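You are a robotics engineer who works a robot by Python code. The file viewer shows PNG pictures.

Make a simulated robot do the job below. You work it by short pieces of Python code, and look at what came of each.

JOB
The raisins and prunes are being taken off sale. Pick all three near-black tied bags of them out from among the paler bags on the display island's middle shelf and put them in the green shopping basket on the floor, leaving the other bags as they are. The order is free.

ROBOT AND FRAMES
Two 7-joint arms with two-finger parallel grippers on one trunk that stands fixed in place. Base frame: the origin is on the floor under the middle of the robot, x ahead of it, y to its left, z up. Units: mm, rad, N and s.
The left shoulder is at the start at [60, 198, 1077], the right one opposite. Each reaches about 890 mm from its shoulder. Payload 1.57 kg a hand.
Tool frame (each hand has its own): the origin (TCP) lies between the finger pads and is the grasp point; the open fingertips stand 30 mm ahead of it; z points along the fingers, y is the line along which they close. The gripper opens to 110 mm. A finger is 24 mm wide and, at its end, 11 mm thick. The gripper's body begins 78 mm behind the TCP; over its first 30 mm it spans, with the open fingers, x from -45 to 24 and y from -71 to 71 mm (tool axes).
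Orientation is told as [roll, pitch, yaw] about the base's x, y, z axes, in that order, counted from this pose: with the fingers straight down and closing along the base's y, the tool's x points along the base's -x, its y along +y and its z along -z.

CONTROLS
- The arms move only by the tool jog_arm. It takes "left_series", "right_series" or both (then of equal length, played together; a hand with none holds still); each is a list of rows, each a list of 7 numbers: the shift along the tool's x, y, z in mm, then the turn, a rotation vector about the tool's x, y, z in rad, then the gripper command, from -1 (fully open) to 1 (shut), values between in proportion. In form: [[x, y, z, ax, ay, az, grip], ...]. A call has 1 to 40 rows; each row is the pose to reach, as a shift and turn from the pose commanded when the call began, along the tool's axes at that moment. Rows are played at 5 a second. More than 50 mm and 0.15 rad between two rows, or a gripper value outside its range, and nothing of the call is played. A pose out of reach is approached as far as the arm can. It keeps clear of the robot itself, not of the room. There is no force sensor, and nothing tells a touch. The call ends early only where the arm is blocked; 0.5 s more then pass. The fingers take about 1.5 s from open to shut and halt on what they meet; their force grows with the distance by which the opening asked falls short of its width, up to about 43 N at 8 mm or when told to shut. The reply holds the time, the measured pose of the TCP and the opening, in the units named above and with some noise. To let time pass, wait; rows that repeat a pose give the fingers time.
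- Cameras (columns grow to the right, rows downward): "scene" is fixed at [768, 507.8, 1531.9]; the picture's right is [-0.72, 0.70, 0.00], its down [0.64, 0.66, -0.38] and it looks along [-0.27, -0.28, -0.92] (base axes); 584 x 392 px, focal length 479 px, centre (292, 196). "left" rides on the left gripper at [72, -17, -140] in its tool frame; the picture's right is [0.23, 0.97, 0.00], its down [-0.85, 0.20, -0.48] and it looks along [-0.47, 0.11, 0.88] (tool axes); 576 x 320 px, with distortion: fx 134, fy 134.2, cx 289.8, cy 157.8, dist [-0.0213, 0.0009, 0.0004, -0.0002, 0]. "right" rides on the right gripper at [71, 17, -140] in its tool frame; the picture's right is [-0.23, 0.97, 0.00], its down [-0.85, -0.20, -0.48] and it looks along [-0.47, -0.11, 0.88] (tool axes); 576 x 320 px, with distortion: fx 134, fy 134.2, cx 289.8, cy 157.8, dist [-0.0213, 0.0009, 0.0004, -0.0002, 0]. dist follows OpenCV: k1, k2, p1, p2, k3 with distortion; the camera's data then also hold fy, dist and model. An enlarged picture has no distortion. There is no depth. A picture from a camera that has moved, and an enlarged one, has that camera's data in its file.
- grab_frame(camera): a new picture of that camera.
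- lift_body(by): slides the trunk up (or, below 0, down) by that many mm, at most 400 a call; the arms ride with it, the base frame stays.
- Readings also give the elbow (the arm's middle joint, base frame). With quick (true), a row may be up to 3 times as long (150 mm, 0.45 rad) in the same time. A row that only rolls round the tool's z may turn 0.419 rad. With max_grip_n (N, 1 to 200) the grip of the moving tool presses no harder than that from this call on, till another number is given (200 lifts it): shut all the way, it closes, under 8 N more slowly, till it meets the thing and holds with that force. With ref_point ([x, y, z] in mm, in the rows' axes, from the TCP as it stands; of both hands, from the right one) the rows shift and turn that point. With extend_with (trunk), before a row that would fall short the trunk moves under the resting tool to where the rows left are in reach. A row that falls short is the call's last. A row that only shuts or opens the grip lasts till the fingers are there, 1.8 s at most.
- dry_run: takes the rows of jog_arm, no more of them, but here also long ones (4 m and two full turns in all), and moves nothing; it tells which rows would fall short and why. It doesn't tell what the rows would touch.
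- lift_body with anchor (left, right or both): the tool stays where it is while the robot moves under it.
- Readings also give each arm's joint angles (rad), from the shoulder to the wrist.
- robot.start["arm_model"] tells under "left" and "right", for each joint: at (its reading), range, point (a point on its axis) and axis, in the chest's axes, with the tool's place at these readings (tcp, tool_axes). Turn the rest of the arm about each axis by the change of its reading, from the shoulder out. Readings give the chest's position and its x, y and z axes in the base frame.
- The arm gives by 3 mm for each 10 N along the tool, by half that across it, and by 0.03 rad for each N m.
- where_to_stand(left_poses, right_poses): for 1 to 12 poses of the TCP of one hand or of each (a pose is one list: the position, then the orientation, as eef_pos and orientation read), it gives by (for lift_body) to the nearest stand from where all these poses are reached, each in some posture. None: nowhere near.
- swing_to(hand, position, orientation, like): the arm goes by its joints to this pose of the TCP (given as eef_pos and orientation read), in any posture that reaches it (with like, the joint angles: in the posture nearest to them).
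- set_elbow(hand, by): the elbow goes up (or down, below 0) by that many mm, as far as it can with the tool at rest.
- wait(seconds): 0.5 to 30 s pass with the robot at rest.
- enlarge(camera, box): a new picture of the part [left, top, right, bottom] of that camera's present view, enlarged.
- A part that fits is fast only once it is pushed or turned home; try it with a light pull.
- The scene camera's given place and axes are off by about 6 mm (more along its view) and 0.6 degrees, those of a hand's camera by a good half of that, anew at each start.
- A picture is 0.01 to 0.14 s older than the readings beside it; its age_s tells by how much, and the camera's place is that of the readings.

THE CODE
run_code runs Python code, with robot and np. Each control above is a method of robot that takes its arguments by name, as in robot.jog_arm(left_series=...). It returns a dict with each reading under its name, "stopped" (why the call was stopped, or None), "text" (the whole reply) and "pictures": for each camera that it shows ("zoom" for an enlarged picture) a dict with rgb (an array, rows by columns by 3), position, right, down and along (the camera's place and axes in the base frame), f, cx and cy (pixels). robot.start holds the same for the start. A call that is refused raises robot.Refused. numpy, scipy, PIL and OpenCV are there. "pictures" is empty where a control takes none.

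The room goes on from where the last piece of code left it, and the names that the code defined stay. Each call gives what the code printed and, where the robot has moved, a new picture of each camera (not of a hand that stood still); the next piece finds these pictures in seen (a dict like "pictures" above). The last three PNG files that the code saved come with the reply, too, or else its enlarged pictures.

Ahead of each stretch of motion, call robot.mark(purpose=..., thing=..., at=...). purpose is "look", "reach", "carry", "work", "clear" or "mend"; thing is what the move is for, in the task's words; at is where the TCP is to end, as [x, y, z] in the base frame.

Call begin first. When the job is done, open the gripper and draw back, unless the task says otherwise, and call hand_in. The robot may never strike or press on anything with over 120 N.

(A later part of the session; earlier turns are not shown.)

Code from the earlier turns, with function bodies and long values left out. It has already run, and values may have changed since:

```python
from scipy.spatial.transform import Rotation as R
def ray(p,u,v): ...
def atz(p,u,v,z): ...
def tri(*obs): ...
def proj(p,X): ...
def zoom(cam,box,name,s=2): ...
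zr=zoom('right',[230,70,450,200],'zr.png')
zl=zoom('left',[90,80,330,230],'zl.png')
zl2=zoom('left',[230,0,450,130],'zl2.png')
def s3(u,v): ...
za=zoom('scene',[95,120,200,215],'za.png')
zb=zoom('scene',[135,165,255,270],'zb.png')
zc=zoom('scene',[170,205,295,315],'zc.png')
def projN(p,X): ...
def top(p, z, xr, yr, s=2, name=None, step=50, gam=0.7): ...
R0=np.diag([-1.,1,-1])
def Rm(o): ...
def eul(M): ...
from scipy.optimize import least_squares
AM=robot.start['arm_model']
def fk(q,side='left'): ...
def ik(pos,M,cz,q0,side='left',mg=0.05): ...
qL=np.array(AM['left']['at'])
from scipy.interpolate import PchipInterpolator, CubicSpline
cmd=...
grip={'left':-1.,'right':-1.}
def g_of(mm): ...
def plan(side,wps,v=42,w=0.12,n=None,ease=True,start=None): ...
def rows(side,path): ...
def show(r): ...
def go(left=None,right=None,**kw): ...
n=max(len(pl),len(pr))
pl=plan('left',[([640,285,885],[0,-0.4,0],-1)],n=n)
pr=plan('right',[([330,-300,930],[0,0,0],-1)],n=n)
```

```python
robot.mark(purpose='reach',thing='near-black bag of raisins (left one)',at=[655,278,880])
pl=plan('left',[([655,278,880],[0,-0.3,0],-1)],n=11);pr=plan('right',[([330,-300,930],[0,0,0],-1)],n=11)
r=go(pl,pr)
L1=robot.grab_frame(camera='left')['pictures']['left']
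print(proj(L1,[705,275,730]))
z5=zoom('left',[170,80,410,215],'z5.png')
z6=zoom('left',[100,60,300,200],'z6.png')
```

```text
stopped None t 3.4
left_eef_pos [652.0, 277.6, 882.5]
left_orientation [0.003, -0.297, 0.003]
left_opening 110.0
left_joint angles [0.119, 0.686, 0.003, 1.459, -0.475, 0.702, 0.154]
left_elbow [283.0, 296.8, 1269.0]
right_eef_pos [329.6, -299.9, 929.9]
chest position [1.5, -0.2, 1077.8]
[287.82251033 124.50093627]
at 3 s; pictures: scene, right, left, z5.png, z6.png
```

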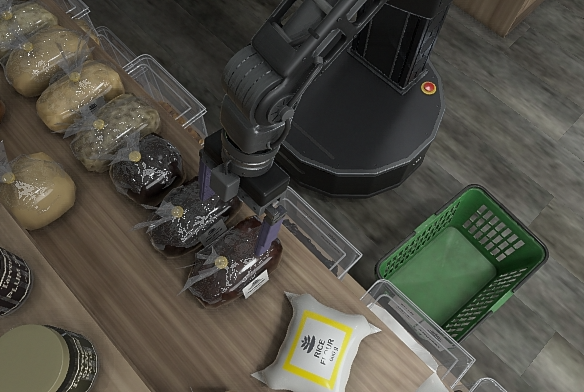

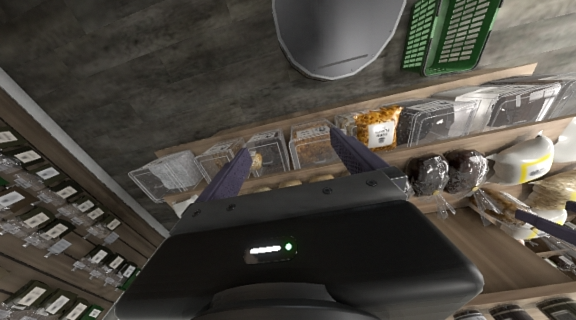

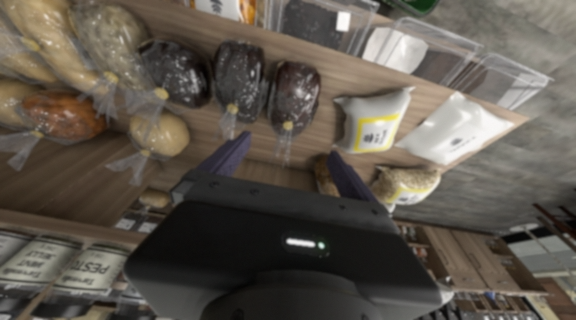

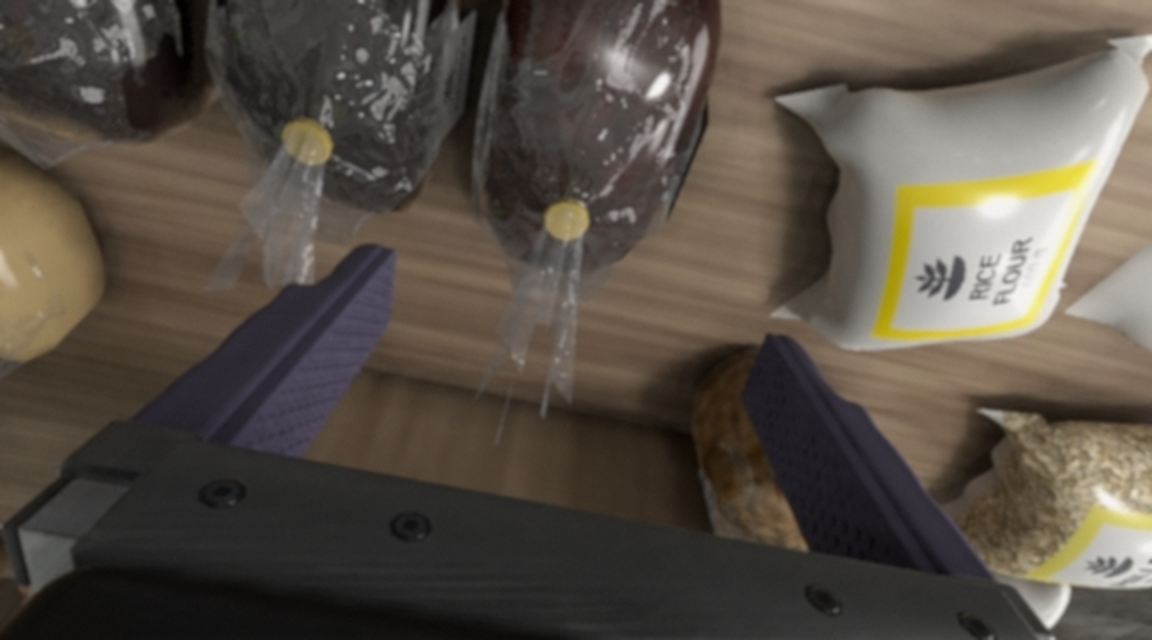

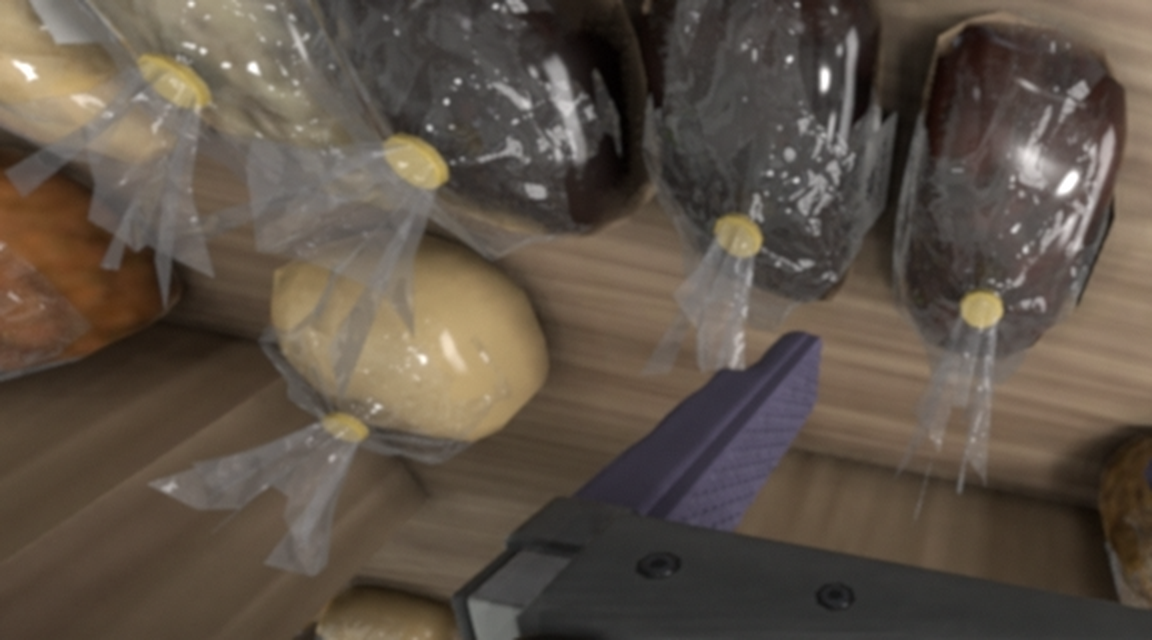

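```python
R1=robot.grab_frame(camera='right')['pictures']['right']
z7=zoom('right',[395,135,505,225],'z7.png')
z8=zoom('left',[130,25,340,175],'z8.png')
print('C',tri(s3(664,787),(z5,566,219)),tri((zr,884,578),(z5,566,219)))
print('B',tri(s3(532,635),(z5,307,142)))
print('A',tri(s3(404,468),(z6,415,161)),tri((zl,332,487),(z6,415,161)))
print('rice',tri(s3(853,876),(z5,778,100)),tri((zr,958,401),(z5,778,100)))
print('tuft C',tri((zc,170,661),(z5,544,416)),tri((zc,150,461),(z5,497,444)))
top(z8,672,(540,850),(-100,400),2.4,'t4.png',step=25)
```

```text
C (array([707.3, 273.8, 730.9]), [1.9, 1.9]) (array([704.2, 276.4, 730.1]), [2.4, 2.4])
B (array([702.8, 146.8, 723.8]), [2.7, 2.7])
A (array([692.5,  13.8, 741.3]), [2.8, 2.8]) (array([693.6,  15.6, 739.7]), [0.2, 0.2])
rice (array([655. , 372.9, 653.5]), [1.5, 1.5]) (array([658. , 379.9, 637.5]), [1.3, 1.3])
tuft C (array([799.9, 282.9, 779.5]), [4.3, 4.3]) (array([774.9, 260.5, 822.6]), [4.4, 4.4])
at 3 s; pictures: z7.png, z8.png, t4.png
```

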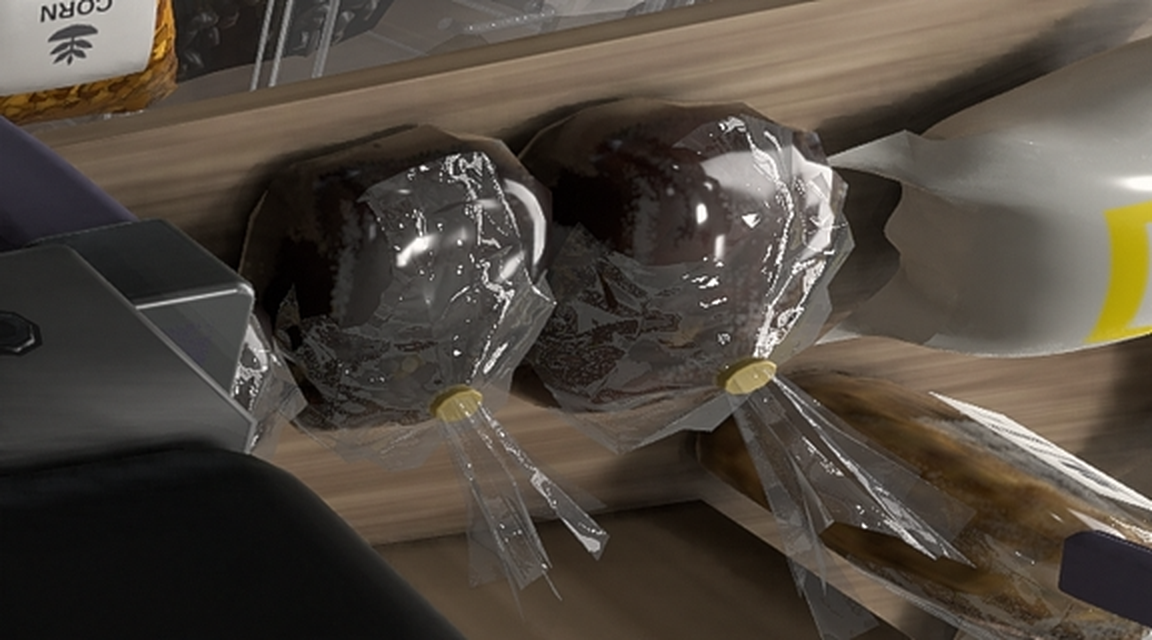

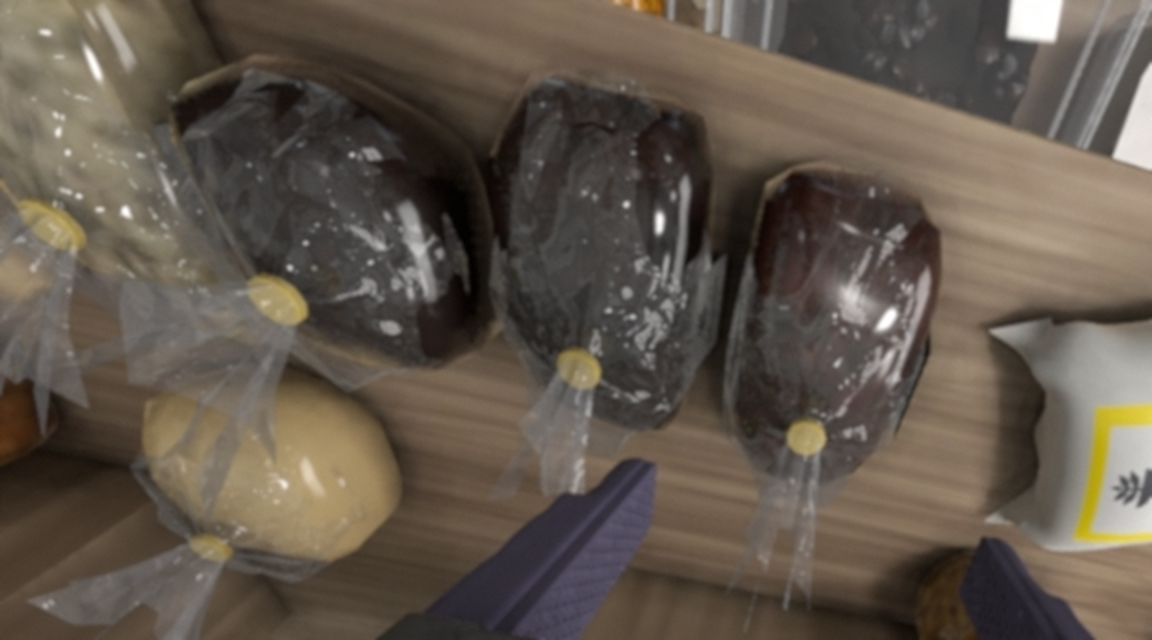

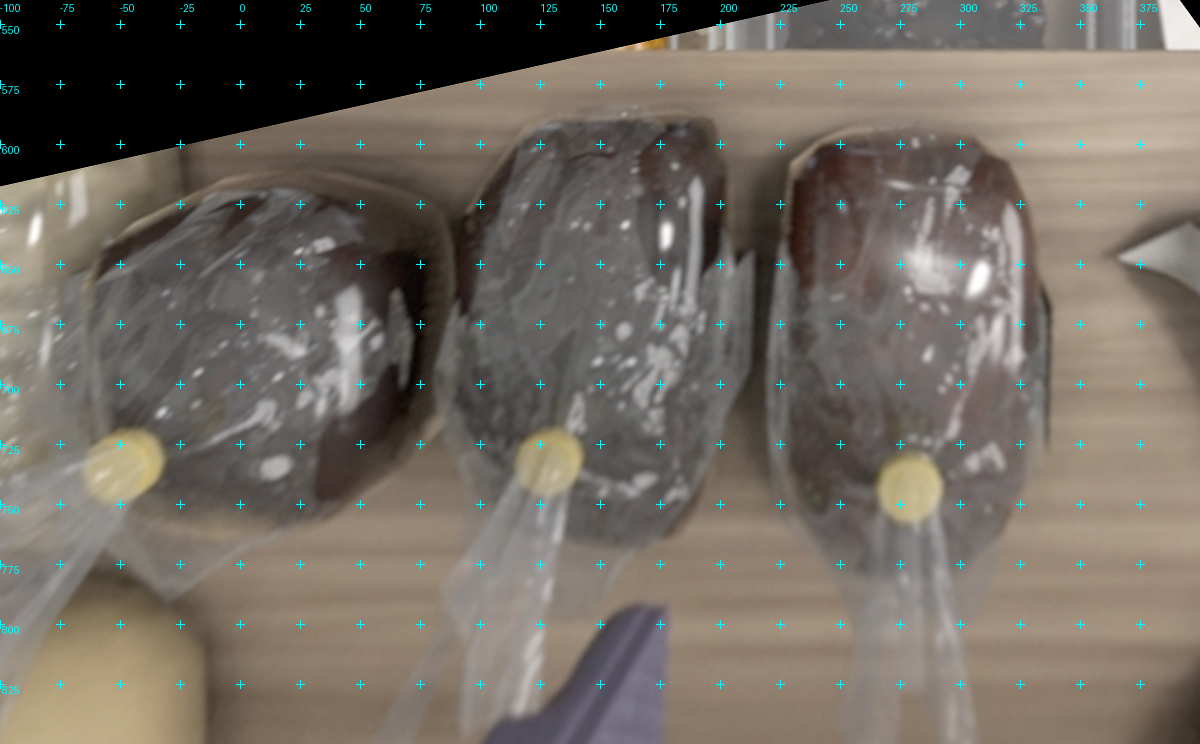

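```python
sil={'C':[(zc,[(596,157),(680,88),(750,74),(800,128),(925,255),(941,305),(925,410),(895,465),(843,505),(650,640),(470,735),(393,735),(315,650),(270,585),(268,520),(305,420)]),
 (z8,[(765,183),(800,165),(830,162),(895,180),(925,205),(942,245),(938,290),(925,340),(880,450),(830,485),(770,478),(735,420),(752,250)]),
 (z7,[(520,153),(560,118),(620,98),(690,102),(745,104),(820,135),(843,185),(830,280),(620,412),(540,395)]),
 (zr,[(718,395),(730,370),(765,345),(810,340),(880,347),(925,375),(943,420),(943,450)])],
 'B':[(zb,[(497,152),(560,105),(640,72),(740,72),(790,92),(880,190),(948,265),(925,345),(860,425),(600,620),(470,690),(385,703),(265,600),(235,510),(240,440),(290,345)]),
 (z8,[(490,155),(500,120),(535,78),(570,72),(650,90),(700,115),(712,170),(712,230),(680,405),(655,430),(600,425),(520,340),(495,260)]),
 (z7,[(240,270),(245,225),(270,178),(330,143),(420,123),(500,140),(545,190),(552,240),(545,280),(400,425),(330,430),(285,405)]),
 (zr,[(512,500),(511,440),(520,410),(535,398)])],
 'A':[(za,[(530,150),(580,115),(630,100),(720,135),(810,220),(868,305),(903,430),(895,500),(870,535),(720,660),(610,715),(520,695),(415,625),(320,545),(270,440),(275,385)]),
 (z8,[(170,100),(205,72),(260,55),(330,65),(410,100),(470,150),(490,200),(500,300),(490,335),(440,368),(380,368),(300,335),(230,250),(185,170)]),
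 (zr,[(321,555),(325,495),(345,462),(400,456),(455,461),(480,490),(495,535)])]}
def fitbag(name,x0):
    rs=[ray(p,u,v) for p,pts in sil[name] for u,v in pts]
    O=np.array([r_[0] for r_ in rs]);D=np.array([r_[1] for r_ in rs])
    def f(x):
        c=x[:3];a=x[3:6];Rz=R.from_euler('z',x[6]).as_matrix();e=x[7]
        t0=((c-O)*D).sum(1);ts=np.linspace(-90,90,361)
        P=O[:,None]+D[:,None]*(t0[:,None]+ts)[...,None]-c
        F=((np.abs(P@Rz)/a)**e).sum(-1)**(1/e)
        return np.r_[(F.min(1)-1)*55,0.5*(c[2]-a[2]-628),(e-2.8)*2]
    s=least_squares(f,x0,x_scale=[1]*6+[.02,.05],loss='soft_l1',f_scale=2)
    print(name,'c',s.x[:3].round(1),'size',(2*s.x[3:6]).round(1),'yaw',s.x[6].round(3),'e',s.x[7].round(2),'rms',np.sqrt((s.fun**2).mean()).round(1))
    return s.x
FC=fitbag('C',[685,278,672,88,52,44,0,2.8]);FB=fitbag('B',[680,148,672,88,52,44,0,2.8]);FA=fitbag('A',[680,15,680,65,52,50,0,2.8])
print('knots',tri((z7,746,376),(z5,566,219)),tri((z7,456,404),(z5,307,142)))
```

```text
C c [682.8 276.3 662.1] size [184.8 108.3  92.7] yaw -0.004 e 3.4 rms 2.7
B c [674.9 147.2 659.5] size [182.5 108.9  87.4] yaw -0.029 e 3.4 rms 3.2
A c [682.3  14.3 667.3] size [134.  114.7  93.3] yaw -0.025 e 3.65 rms 2.0
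knots (array([707.6, 276.5, 724.2]), [2.5, 2.5]) (array([702.8, 148.7, 718.2]), [2.3, 2.3])
at 3 s; pictures: none, as the robot has not moved
```

```python
oC=[0,-0.3,0];zt=Rm(oC)[:,2]
kC=np.array([706,276,728.])
gC=kC-16*zt
robot.mark(purpose='reach',thing='near-black bag of raisins (left one), by its tied neck',at=gC.round().tolist())
r=go(plan('left',[(gC-45*zt,oC,g_of(70))],v=35))
L2=robot.grab_frame(camera='left')['pictures']['left']
print(proj(L2,kC))
z9=zoom('left',[200,70,380,200],'z9.png')
z10=zoom('scene',[170,190,295,315],'z10.png')
z11=zoom('right',[430,160,530,240],'z11.png')
```

```text
stopped None t 4.9
left_eef_pos [686.4, 276.5, 786.6]
left_orientation [-0.003, -0.3, 0.003]
left_opening 69.9
left_joint angles [0.157, 0.958, -0.014, 1.262, -0.476, 0.609, 0.138]
left_elbow [326.9, 292.9, 1202.2]
right_eef_pos [329.5, -299.9, 929.9]
chest position [1.8, -0.2, 1077.8]
[289.25141742 137.39832466]
at 5 s; pictures: scene, left, z9.png, z10.png, z11.png
```

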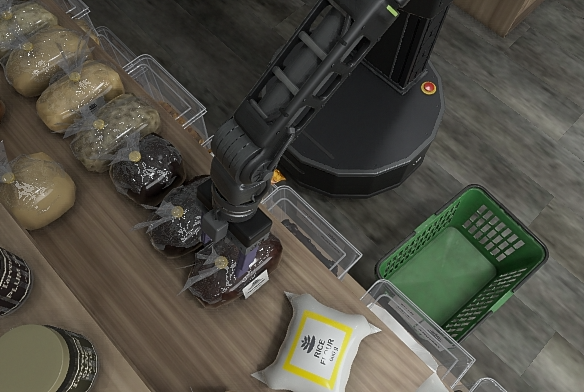

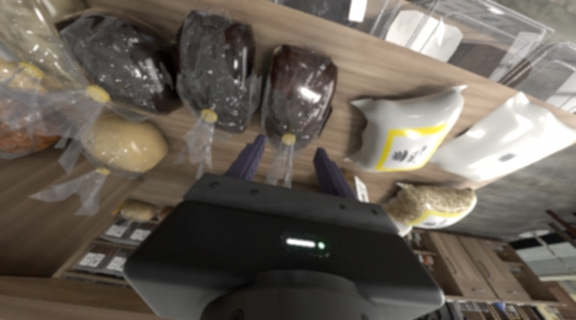

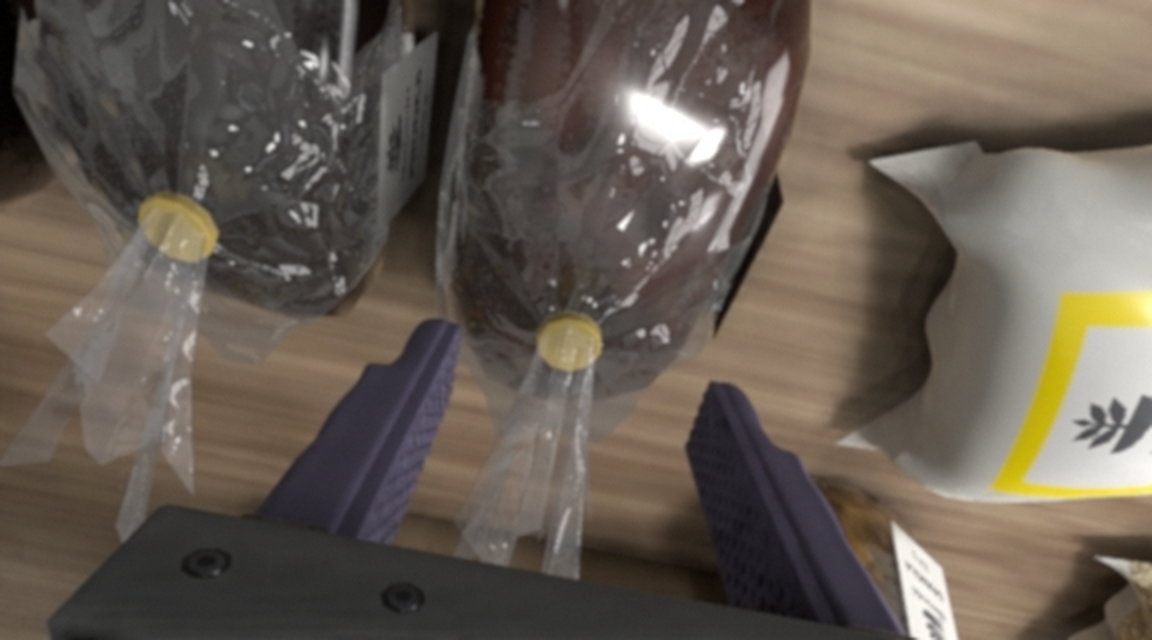

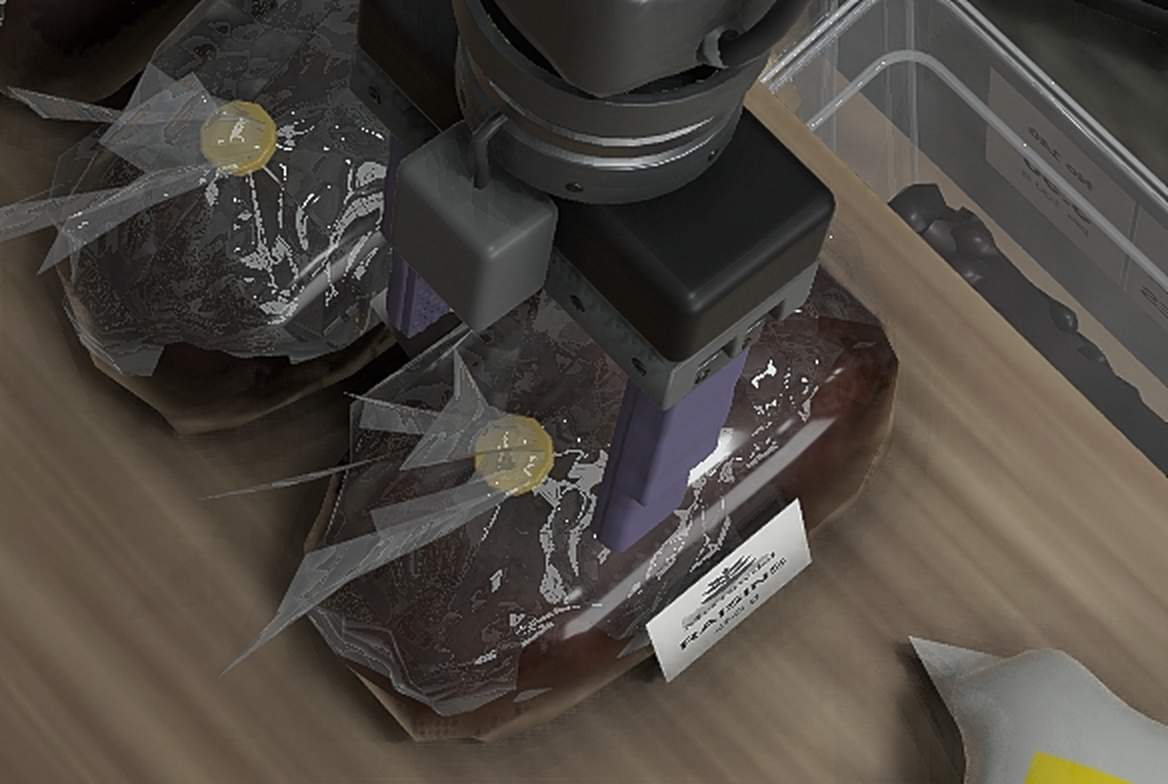

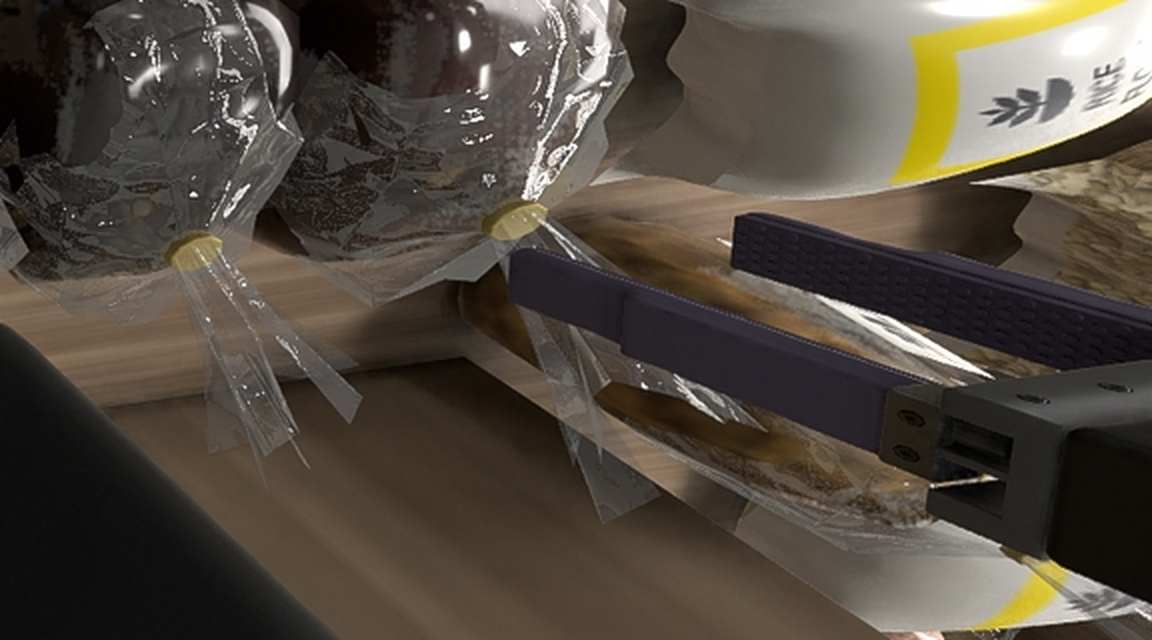

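```python
p=np.array(r['left_eef_pos']);M=Rm(r['left_orientation'])
for nm,z in (('z9',z9),('z10',z10),('z11',z11)):
    print(nm,[(t,proj(z,p+M@np.array(t)).round().tolist()) for t in ([12,35,30],[-12,35,30],[12,46,30],[-12,46,30],[12,-35,30],[-12,-35,30],[12,-46,30],[-12,-46,30])])
print('C',tri((z9,569,342),(z10,514,453)),tri((z9,569,342),(z11,513,221)),tri((z10,514,453),(z11,513,221)),tri((z9,569,342),(z5,566,219)))
print('B',tri((z9,178,228),(z10,239,139)),tri((z9,178,228),(z11,193,252)),tri((z9,178,228),(z5,307,142)))
```

```text
z9 [([12, 35, 30], [705.0, 357.0]), ([-12, 35, 30], [680.0, 430.0]), ([12, 46, 30], [742.0, 365.0]), ([-12, 46, 30], [715.0, 438.0]), ([12, -35, 30], [458.0, 302.0]), ([-12, -35, 30], [446.0, 381.0]), ([12, -46, 30], [417.0, 293.0]), ([-12, -46, 30], [408.0, 373.0])]
z10 [([12, 35, 30], [668.0, 471.0]), ([-12, 35, 30], [600.0, 524.0]), ([12, 46, 30], [696.0, 500.0]), ([-12, 46, 30], [628.0, 554.0]), ([12, -35, 30], [494.0, 290.0]), ([-12, -35, 30], [425.0, 339.0]), ([12, -46, 30], [467.0, 262.0]), ([-12, -46, 30], [398.0, 311.0])]
z11 [([12, 35, 30], [727.0, 218.0]), ([-12, 35, 30], [723.0, 271.0]), ([12, 46, 30], [758.0, 214.0]), ([-12, 46, 30], [753.0, 267.0]), ([12, -35, 30], [535.0, 248.0]), ([-12, -35, 30], [532.0, 300.0]), ([12, -46, 30], [505.0, 253.0]), ([-12, -46, 30], [503.0, 304.0])]
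C (array([707.4, 274. , 731.3]), [1.4, 1.4]) (array([708. , 276.4, 724.7]), [2.9, 2.9]) (array([705.4, 272.5, 725.3]), [2.6, 2.6]) (array([703.7, 275. , 734.9]), [0.1, 0.1])
B (array([703.6, 147.1, 722.3]), [2.0, 2.0]) (array([703. , 148.7, 718.7]), [2.5, 2.5]) (array([703.6, 148.9, 721.7]), [0.3, 0.3])
at 5 s; pictures: none, as the robot has not moved
```

```python
print('C',tri((z9,564,322),(z10,527,456),(z11,506,224)))
print('B',tri((z9,173,208),(z10,252,142),(z11,186,255)))
```

```text
C (array([705.3, 273. , 723.8]), [0.7, 0.5, 0.6])
B (array([700.8, 145.9, 717.4]), [0.7, 0.2, 0.8])
at 5 s; pictures: none, as the robot has not moved
```

```python
kC=np.array([705.3,273.5,724.]);gC=kC-18*zt
pth=plan('left',[(gC,oC,g_of(55))],v=22,n=4)
pth+=[(pth[-1][0],pth[-1][1],1.0)]
r=go(pth)
print(gC)
z9=zoom('left',[220,100,360,200],'z9.png')
z10=zoom('scene',[170,190,295,315],'z10.png')
z11=zoom('right',[430,160,510,220],'z11.png')
```

```text
stopped None t 7.0
left_eef_pos [700.4, 272.6, 753.6]
left_orientation [0.007, -0.305, -0.002]
left_opening 22.1
left_joint angles [0.162, 1.077, -0.023, 1.148, -0.478, 0.595, 0.131]
left_elbow [344.9, 282.8, 1167.0]
right_eef_pos [329.5, -299.9, 928.2]
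chest position [0.3, -0.5, 1077.7]
[699.98063628 273.5        741.1960568 ]
at 7 s; pictures: scene, left, z9.png, z10.png, z11.png
```

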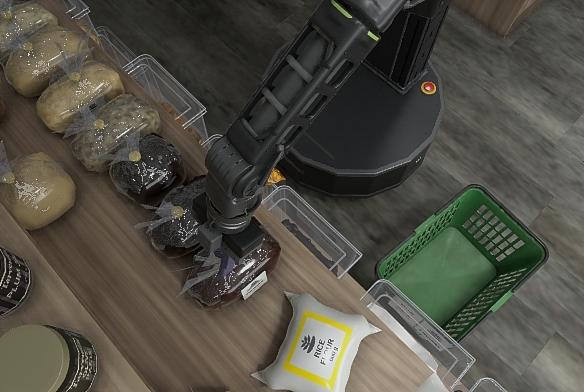

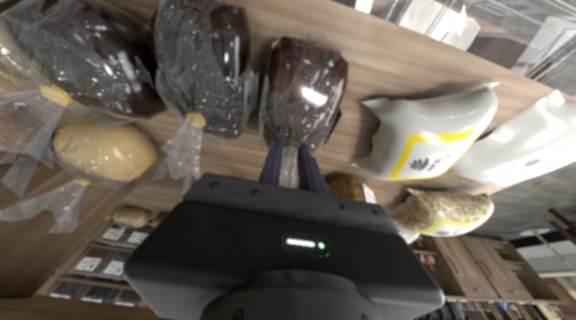

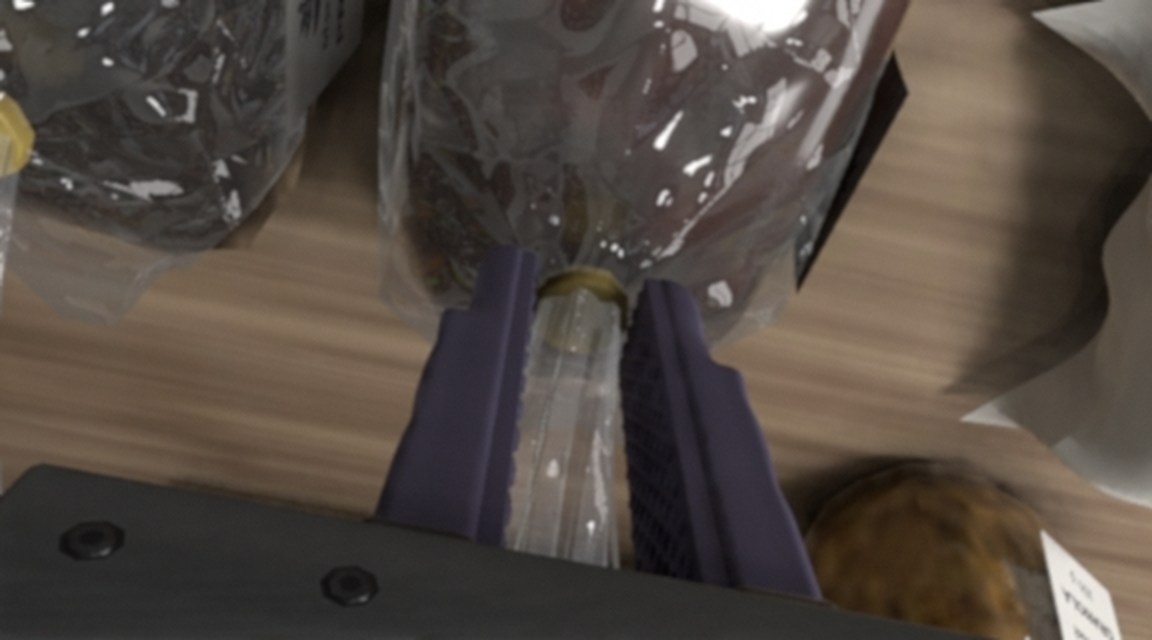

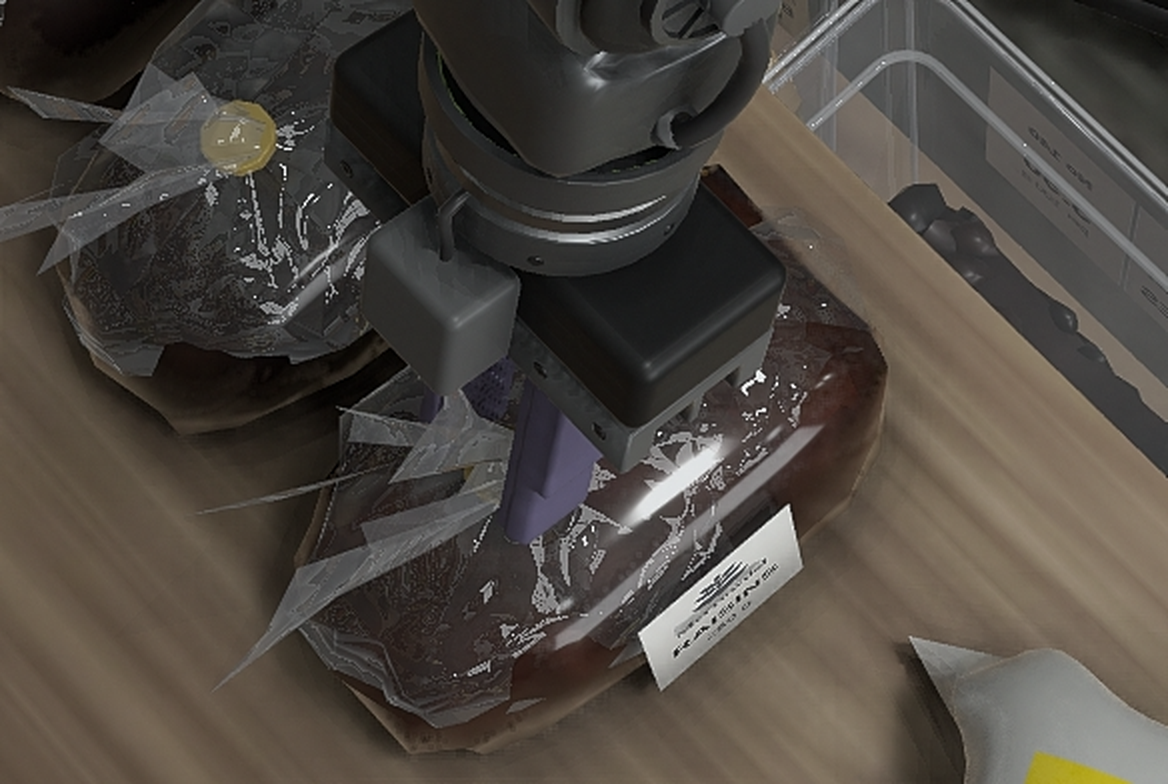

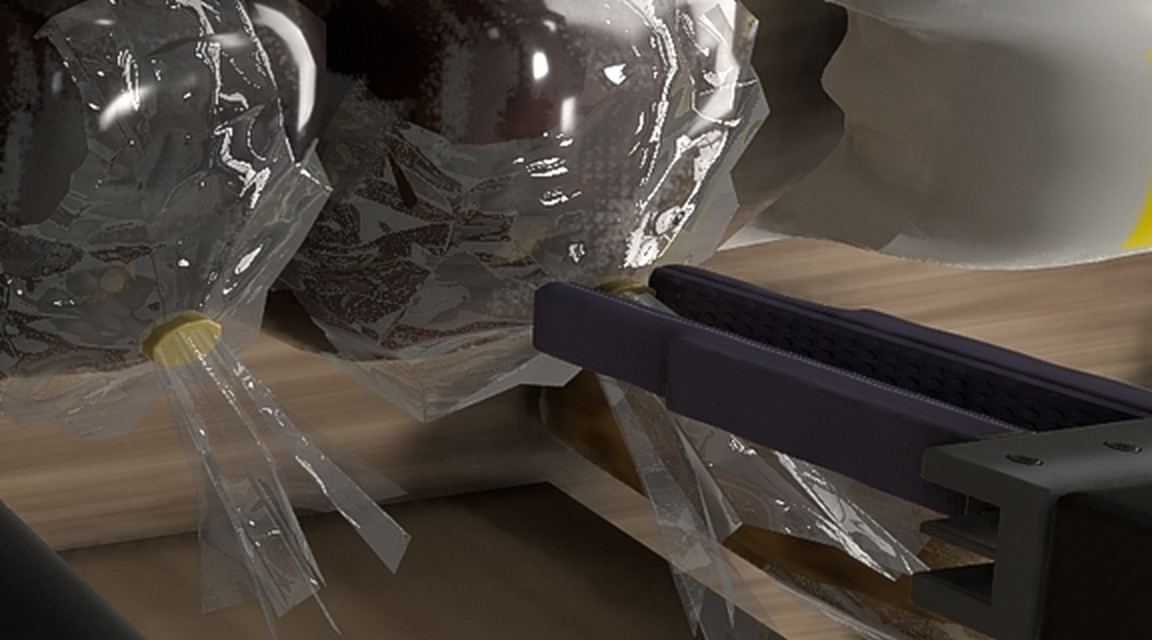

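```python
robot.mark(purpose='carry',thing='near-black bag of raisins (left one)',at=[290,586,135])
r=go(plan('left',[([695,276,795],oC,1)],v=16,n=5))
z9=zoom('left',[220,60,380,200],'z9.png')
z10=zoom('scene',[150,180,305,325],'z10.png')
z11=zoom('right',[420,140,530,230],'z11.png')
```

```text
stopped None t 8.5
left_eef_pos [694.6, 275.6, 795.4]
left_orientation [0.001, -0.296, 0.0]
left_opening 22.1
left_joint angles [0.15, 0.965, -0.012, 1.222, -0.464, 0.646, 0.122]
left_elbow [329.8, 284.6, 1197.6]
right_eef_pos [329.5, -301.1, 930.5]
chest position [1.7, 0.5, 1077.1]
at 8 s; pictures: scene, left, z9.png, z10.png, z11.png
```

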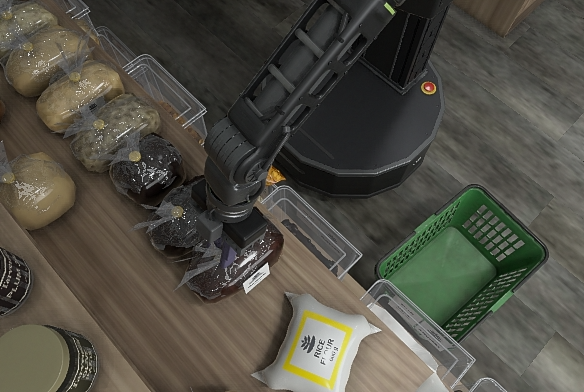

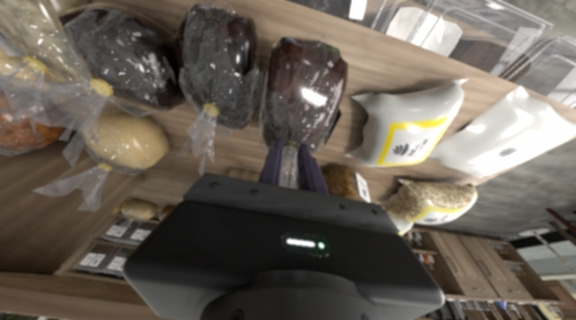

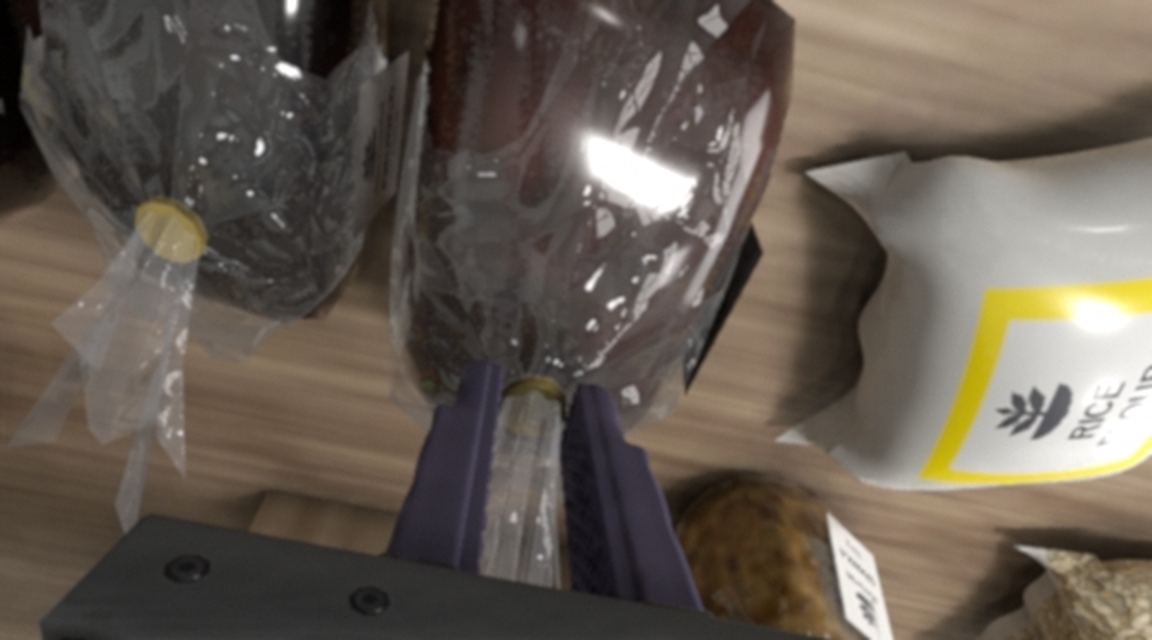

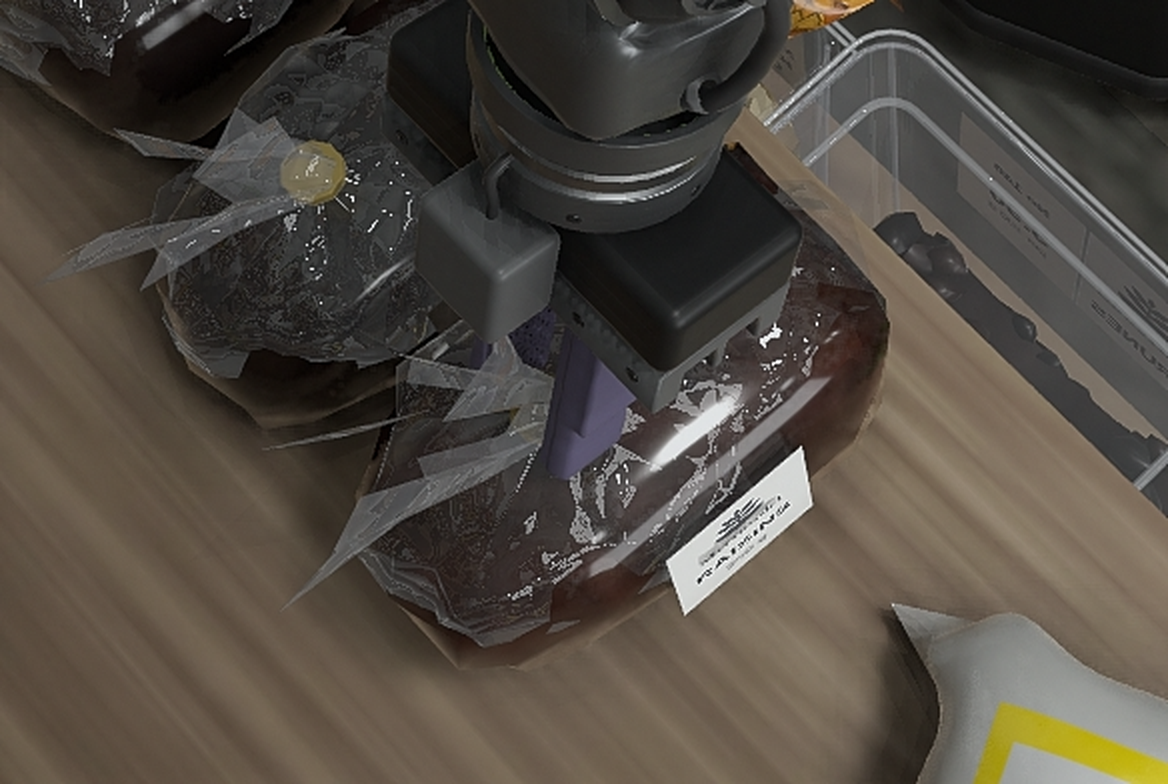

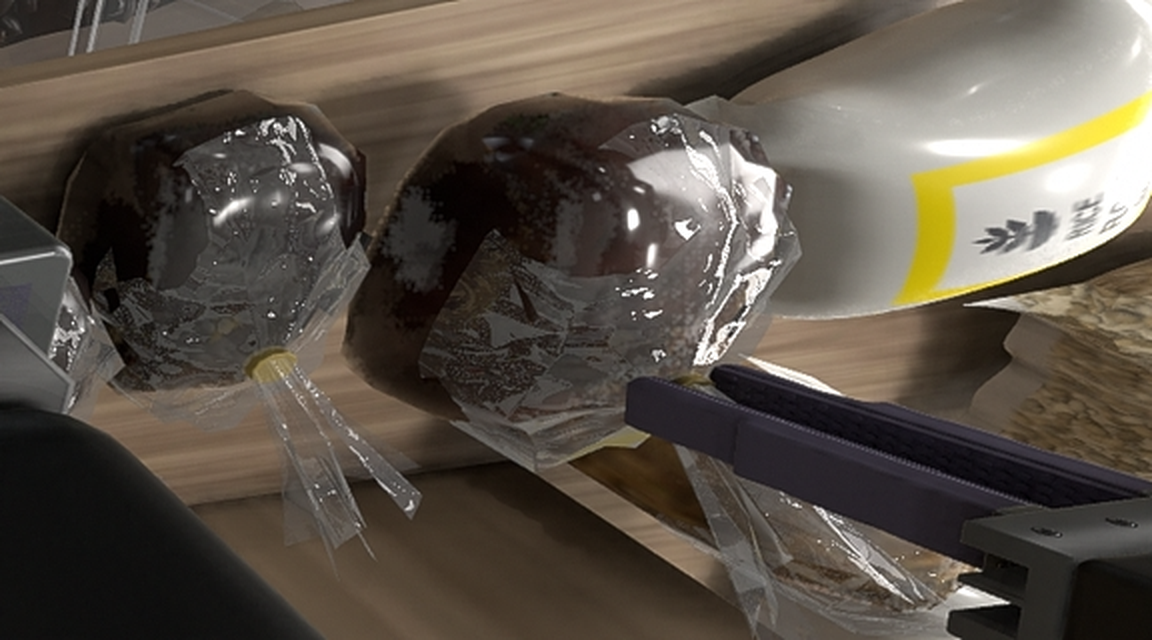

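```python
yb=-0.085;ub=np.array([np.cos(yb),np.sin(yb),0]);vb=np.array([-np.sin(yb),np.cos(yb),0]);cb=np.array([192,597,0.])
oP=[0,-0.3,np.pi/2+yb]
pC=cb+114*ub+17*vb
print(pC)
pth=plan('left',[([620,295,835],[0,-0.3,0.1],1),([430,450,810],[0,-0.3,0.8],1),([pC[0],pC[1],700],oP,1)],v=42,w=0.12)
d=robot.dry_run(left_series=rows('left',pth));print(len(pth),d['text'])
q=np.array(r['left_joint angles'])
for p_,M_,g_ in pth[::3]+[pth[-1]]:
    q,e=ik(p_,M_,1077,q);print(p_.round(),q.round(2),round(e,1))
for z in (400,300,200,135):
    q,e=ik([pC[0],pC[1],z],Rm(oP),777,q);print(z,q.round(2),round(e,1),(fk(q)[2][3]+[3,2,777]).round())
```

```text
[307.0316835  604.26028863   0.        ]
17 every row is in reach
[682. 278. 804.] [ 0.14  0.92 -0.03  1.3  -0.47  0.62  0.15] 0.0
[588. 310. 834.] [ 0.07  0.61 -0.18  1.76 -0.51  0.46  0.35] 0.0
[498. 381. 824.] [-0.01  0.46 -0.44  2.03 -0.56  0.3   0.6 ] 0.0
[423. 457. 808.] [-0.01  0.43 -0.66  2.13 -0.53  0.21  0.75] 0.0
[357. 532. 765.] [ 0.21  0.52 -0.67  2.09 -0.43  0.11  0.83] 0.0
[312. 597. 707.] [ 0.5   0.69 -0.57  1.92 -0.32  0.08  0.9 ] 0.0
[307. 604. 700.] [ 0.53  0.71 -0.56  1.89 -0.31  0.09  0.91] 0.0
400 [ 0.53  0.71 -0.56  1.89 -0.31  0.09  0.91] 0.0 [245. 394. 934.]
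300 [ 0.63  1.01 -0.5   1.7  -0.27 -0.03  0.95] 0.0 [275. 414. 846.]
200 [ 0.73  1.31 -0.47  1.41 -0.24 -0.05  0.98] 0.0 [280. 418. 748.]
135 [ 0.8   1.53 -0.46  1.14 -0.22  0.    1.  ] 0.0 [265. 412. 680.]
at 8 s; pictures: scene
```

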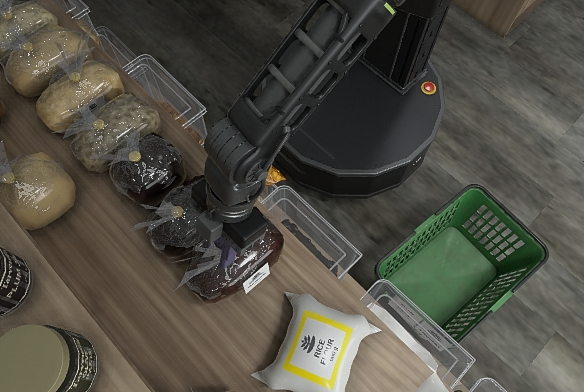

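```python
r=go(pth)
if not r['stopped'] and r['left_opening']>15:
    r=robot.lift_body(by=-300);show(r)
    cmd['left'][0][2]-=300;cmd['right'][0][2]-=300
    L3=robot.grab_frame(camera='left')['pictures']['left']
    z12=zoom('left',[150,10,430,190],'z12.png')
    z13=zoom('scene',[350,160,570,360],'z13.png')
```

```text
stopped None t 12.8
left_eef_pos [305.9, 604.3, 701.1]
left_orientation [0.001, -0.298, 1.486]
left_opening 22.1
left_joint angles [0.529, 0.7, -0.552, 1.894, -0.372, 0.096, 0.967]
left_elbow [240.3, 391.7, 1236.0]
right_eef_pos [331.5, -299.2, 931.0]
chest position [2.3, 0.1, 1077.6]
stopped None t 16.9
left_eef_pos [304.7, 603.8, 401.0]
left_orientation [0.001, -0.298, 1.486]
left_opening 22.1
left_joint angles [0.536, 0.7, -0.546, 1.894, -0.407, 0.096, 1.0]
left_elbow [242.1, 394.8, 936.5]
right_eef_pos [330.9, -299.4, 630.0]
chest position [0.9, 0.5, 778.5]
at 17 s; pictures: scene, right, left, z12.png, z13.png
```

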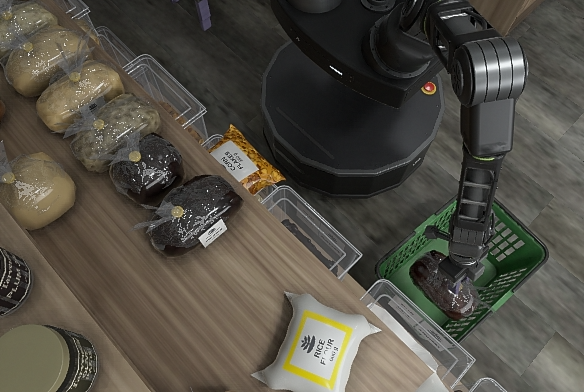

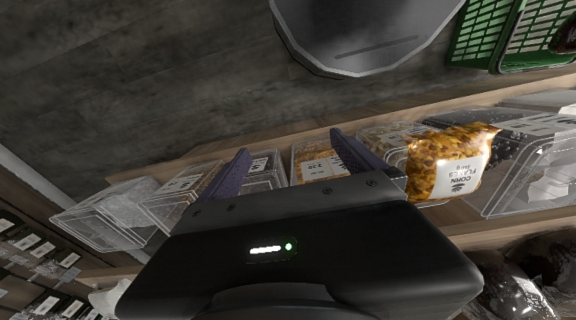

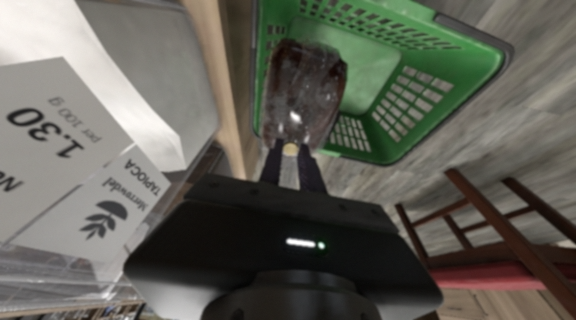

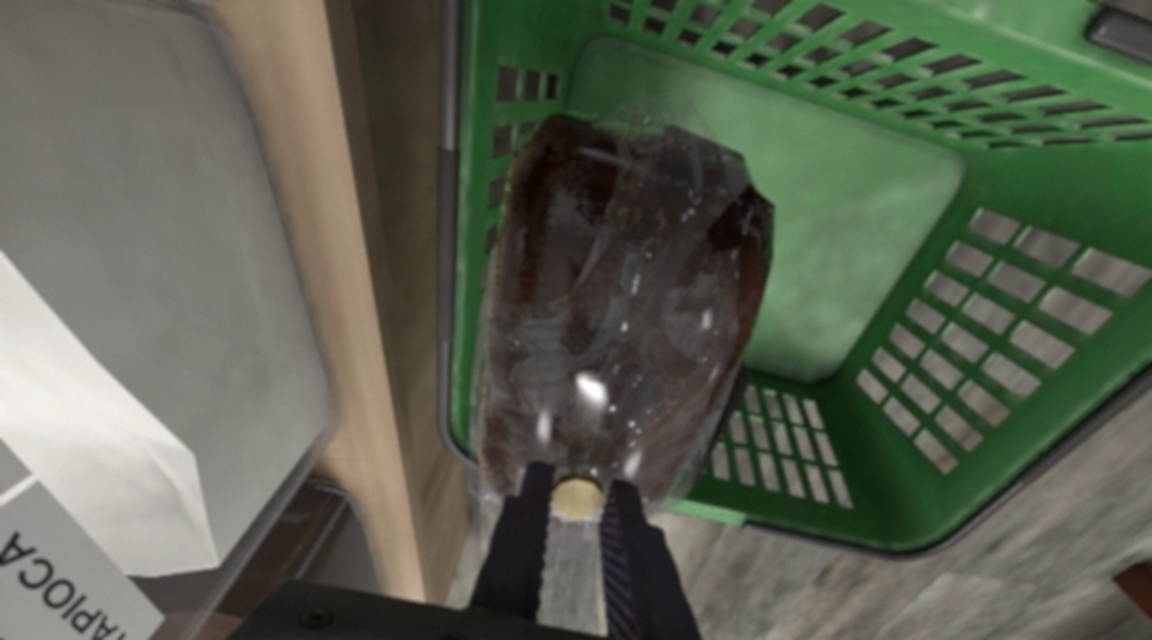

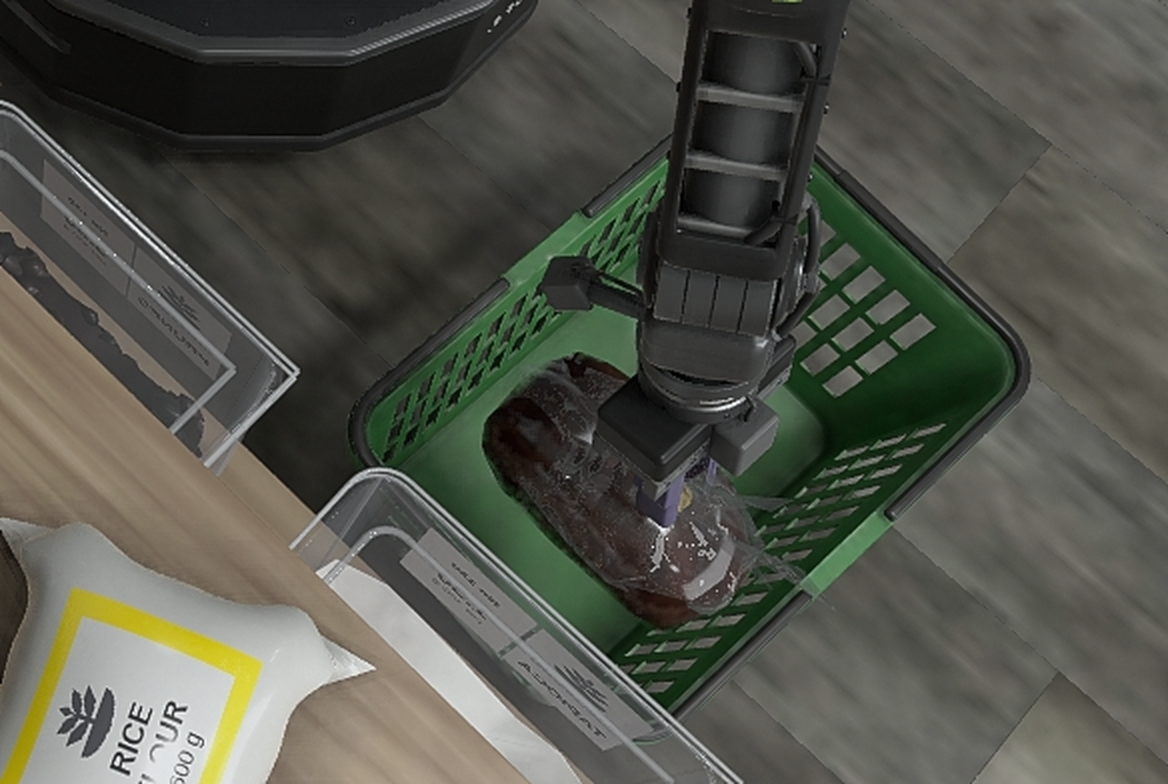

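```python
print('floor nr',tri((z12,963,160),(zl2,498,204)),tri((z12,963,160),s3(1358,680)))
print('floor nl',tri((z12,822,380),(zl2,627,263)),tri((z12,822,380),s3(1489,815)))
print('floor fr',tri((z12,590,40),(zl2,398,478)))
top(z12,6,(-50,450),(400,800),2,'t5.png',step=50)
top(L3,222,(-80,480),(400,800),2,'t6.png',step=50)
print(atz(z12,590,40,6),atz(z12,963,160,6),atz(z12,822,380,6))
```

```text
floor nr (array([ 29.7, 511.3,  35.1]), [4.6, 4.6]) (array([ 22.5, 507.8,  18.7]), [0.2, 0.2])
floor nl (array([ 44.4, 697.7,  34.2]), [0.7, 0.7]) (array([ 46.8, 698.9,  33.3]), [2.6, 2.6])
floor fr (array([343.3, 482.5,  16.3]), [7.4, 7.4])
[336.35329668 481.5681294    6.        ] [ 15.00107213 507.93359957   6.        ] [ 28.68021279 710.38559762   6.        ]
at 17 s; pictures: t5.png, t6.png
```

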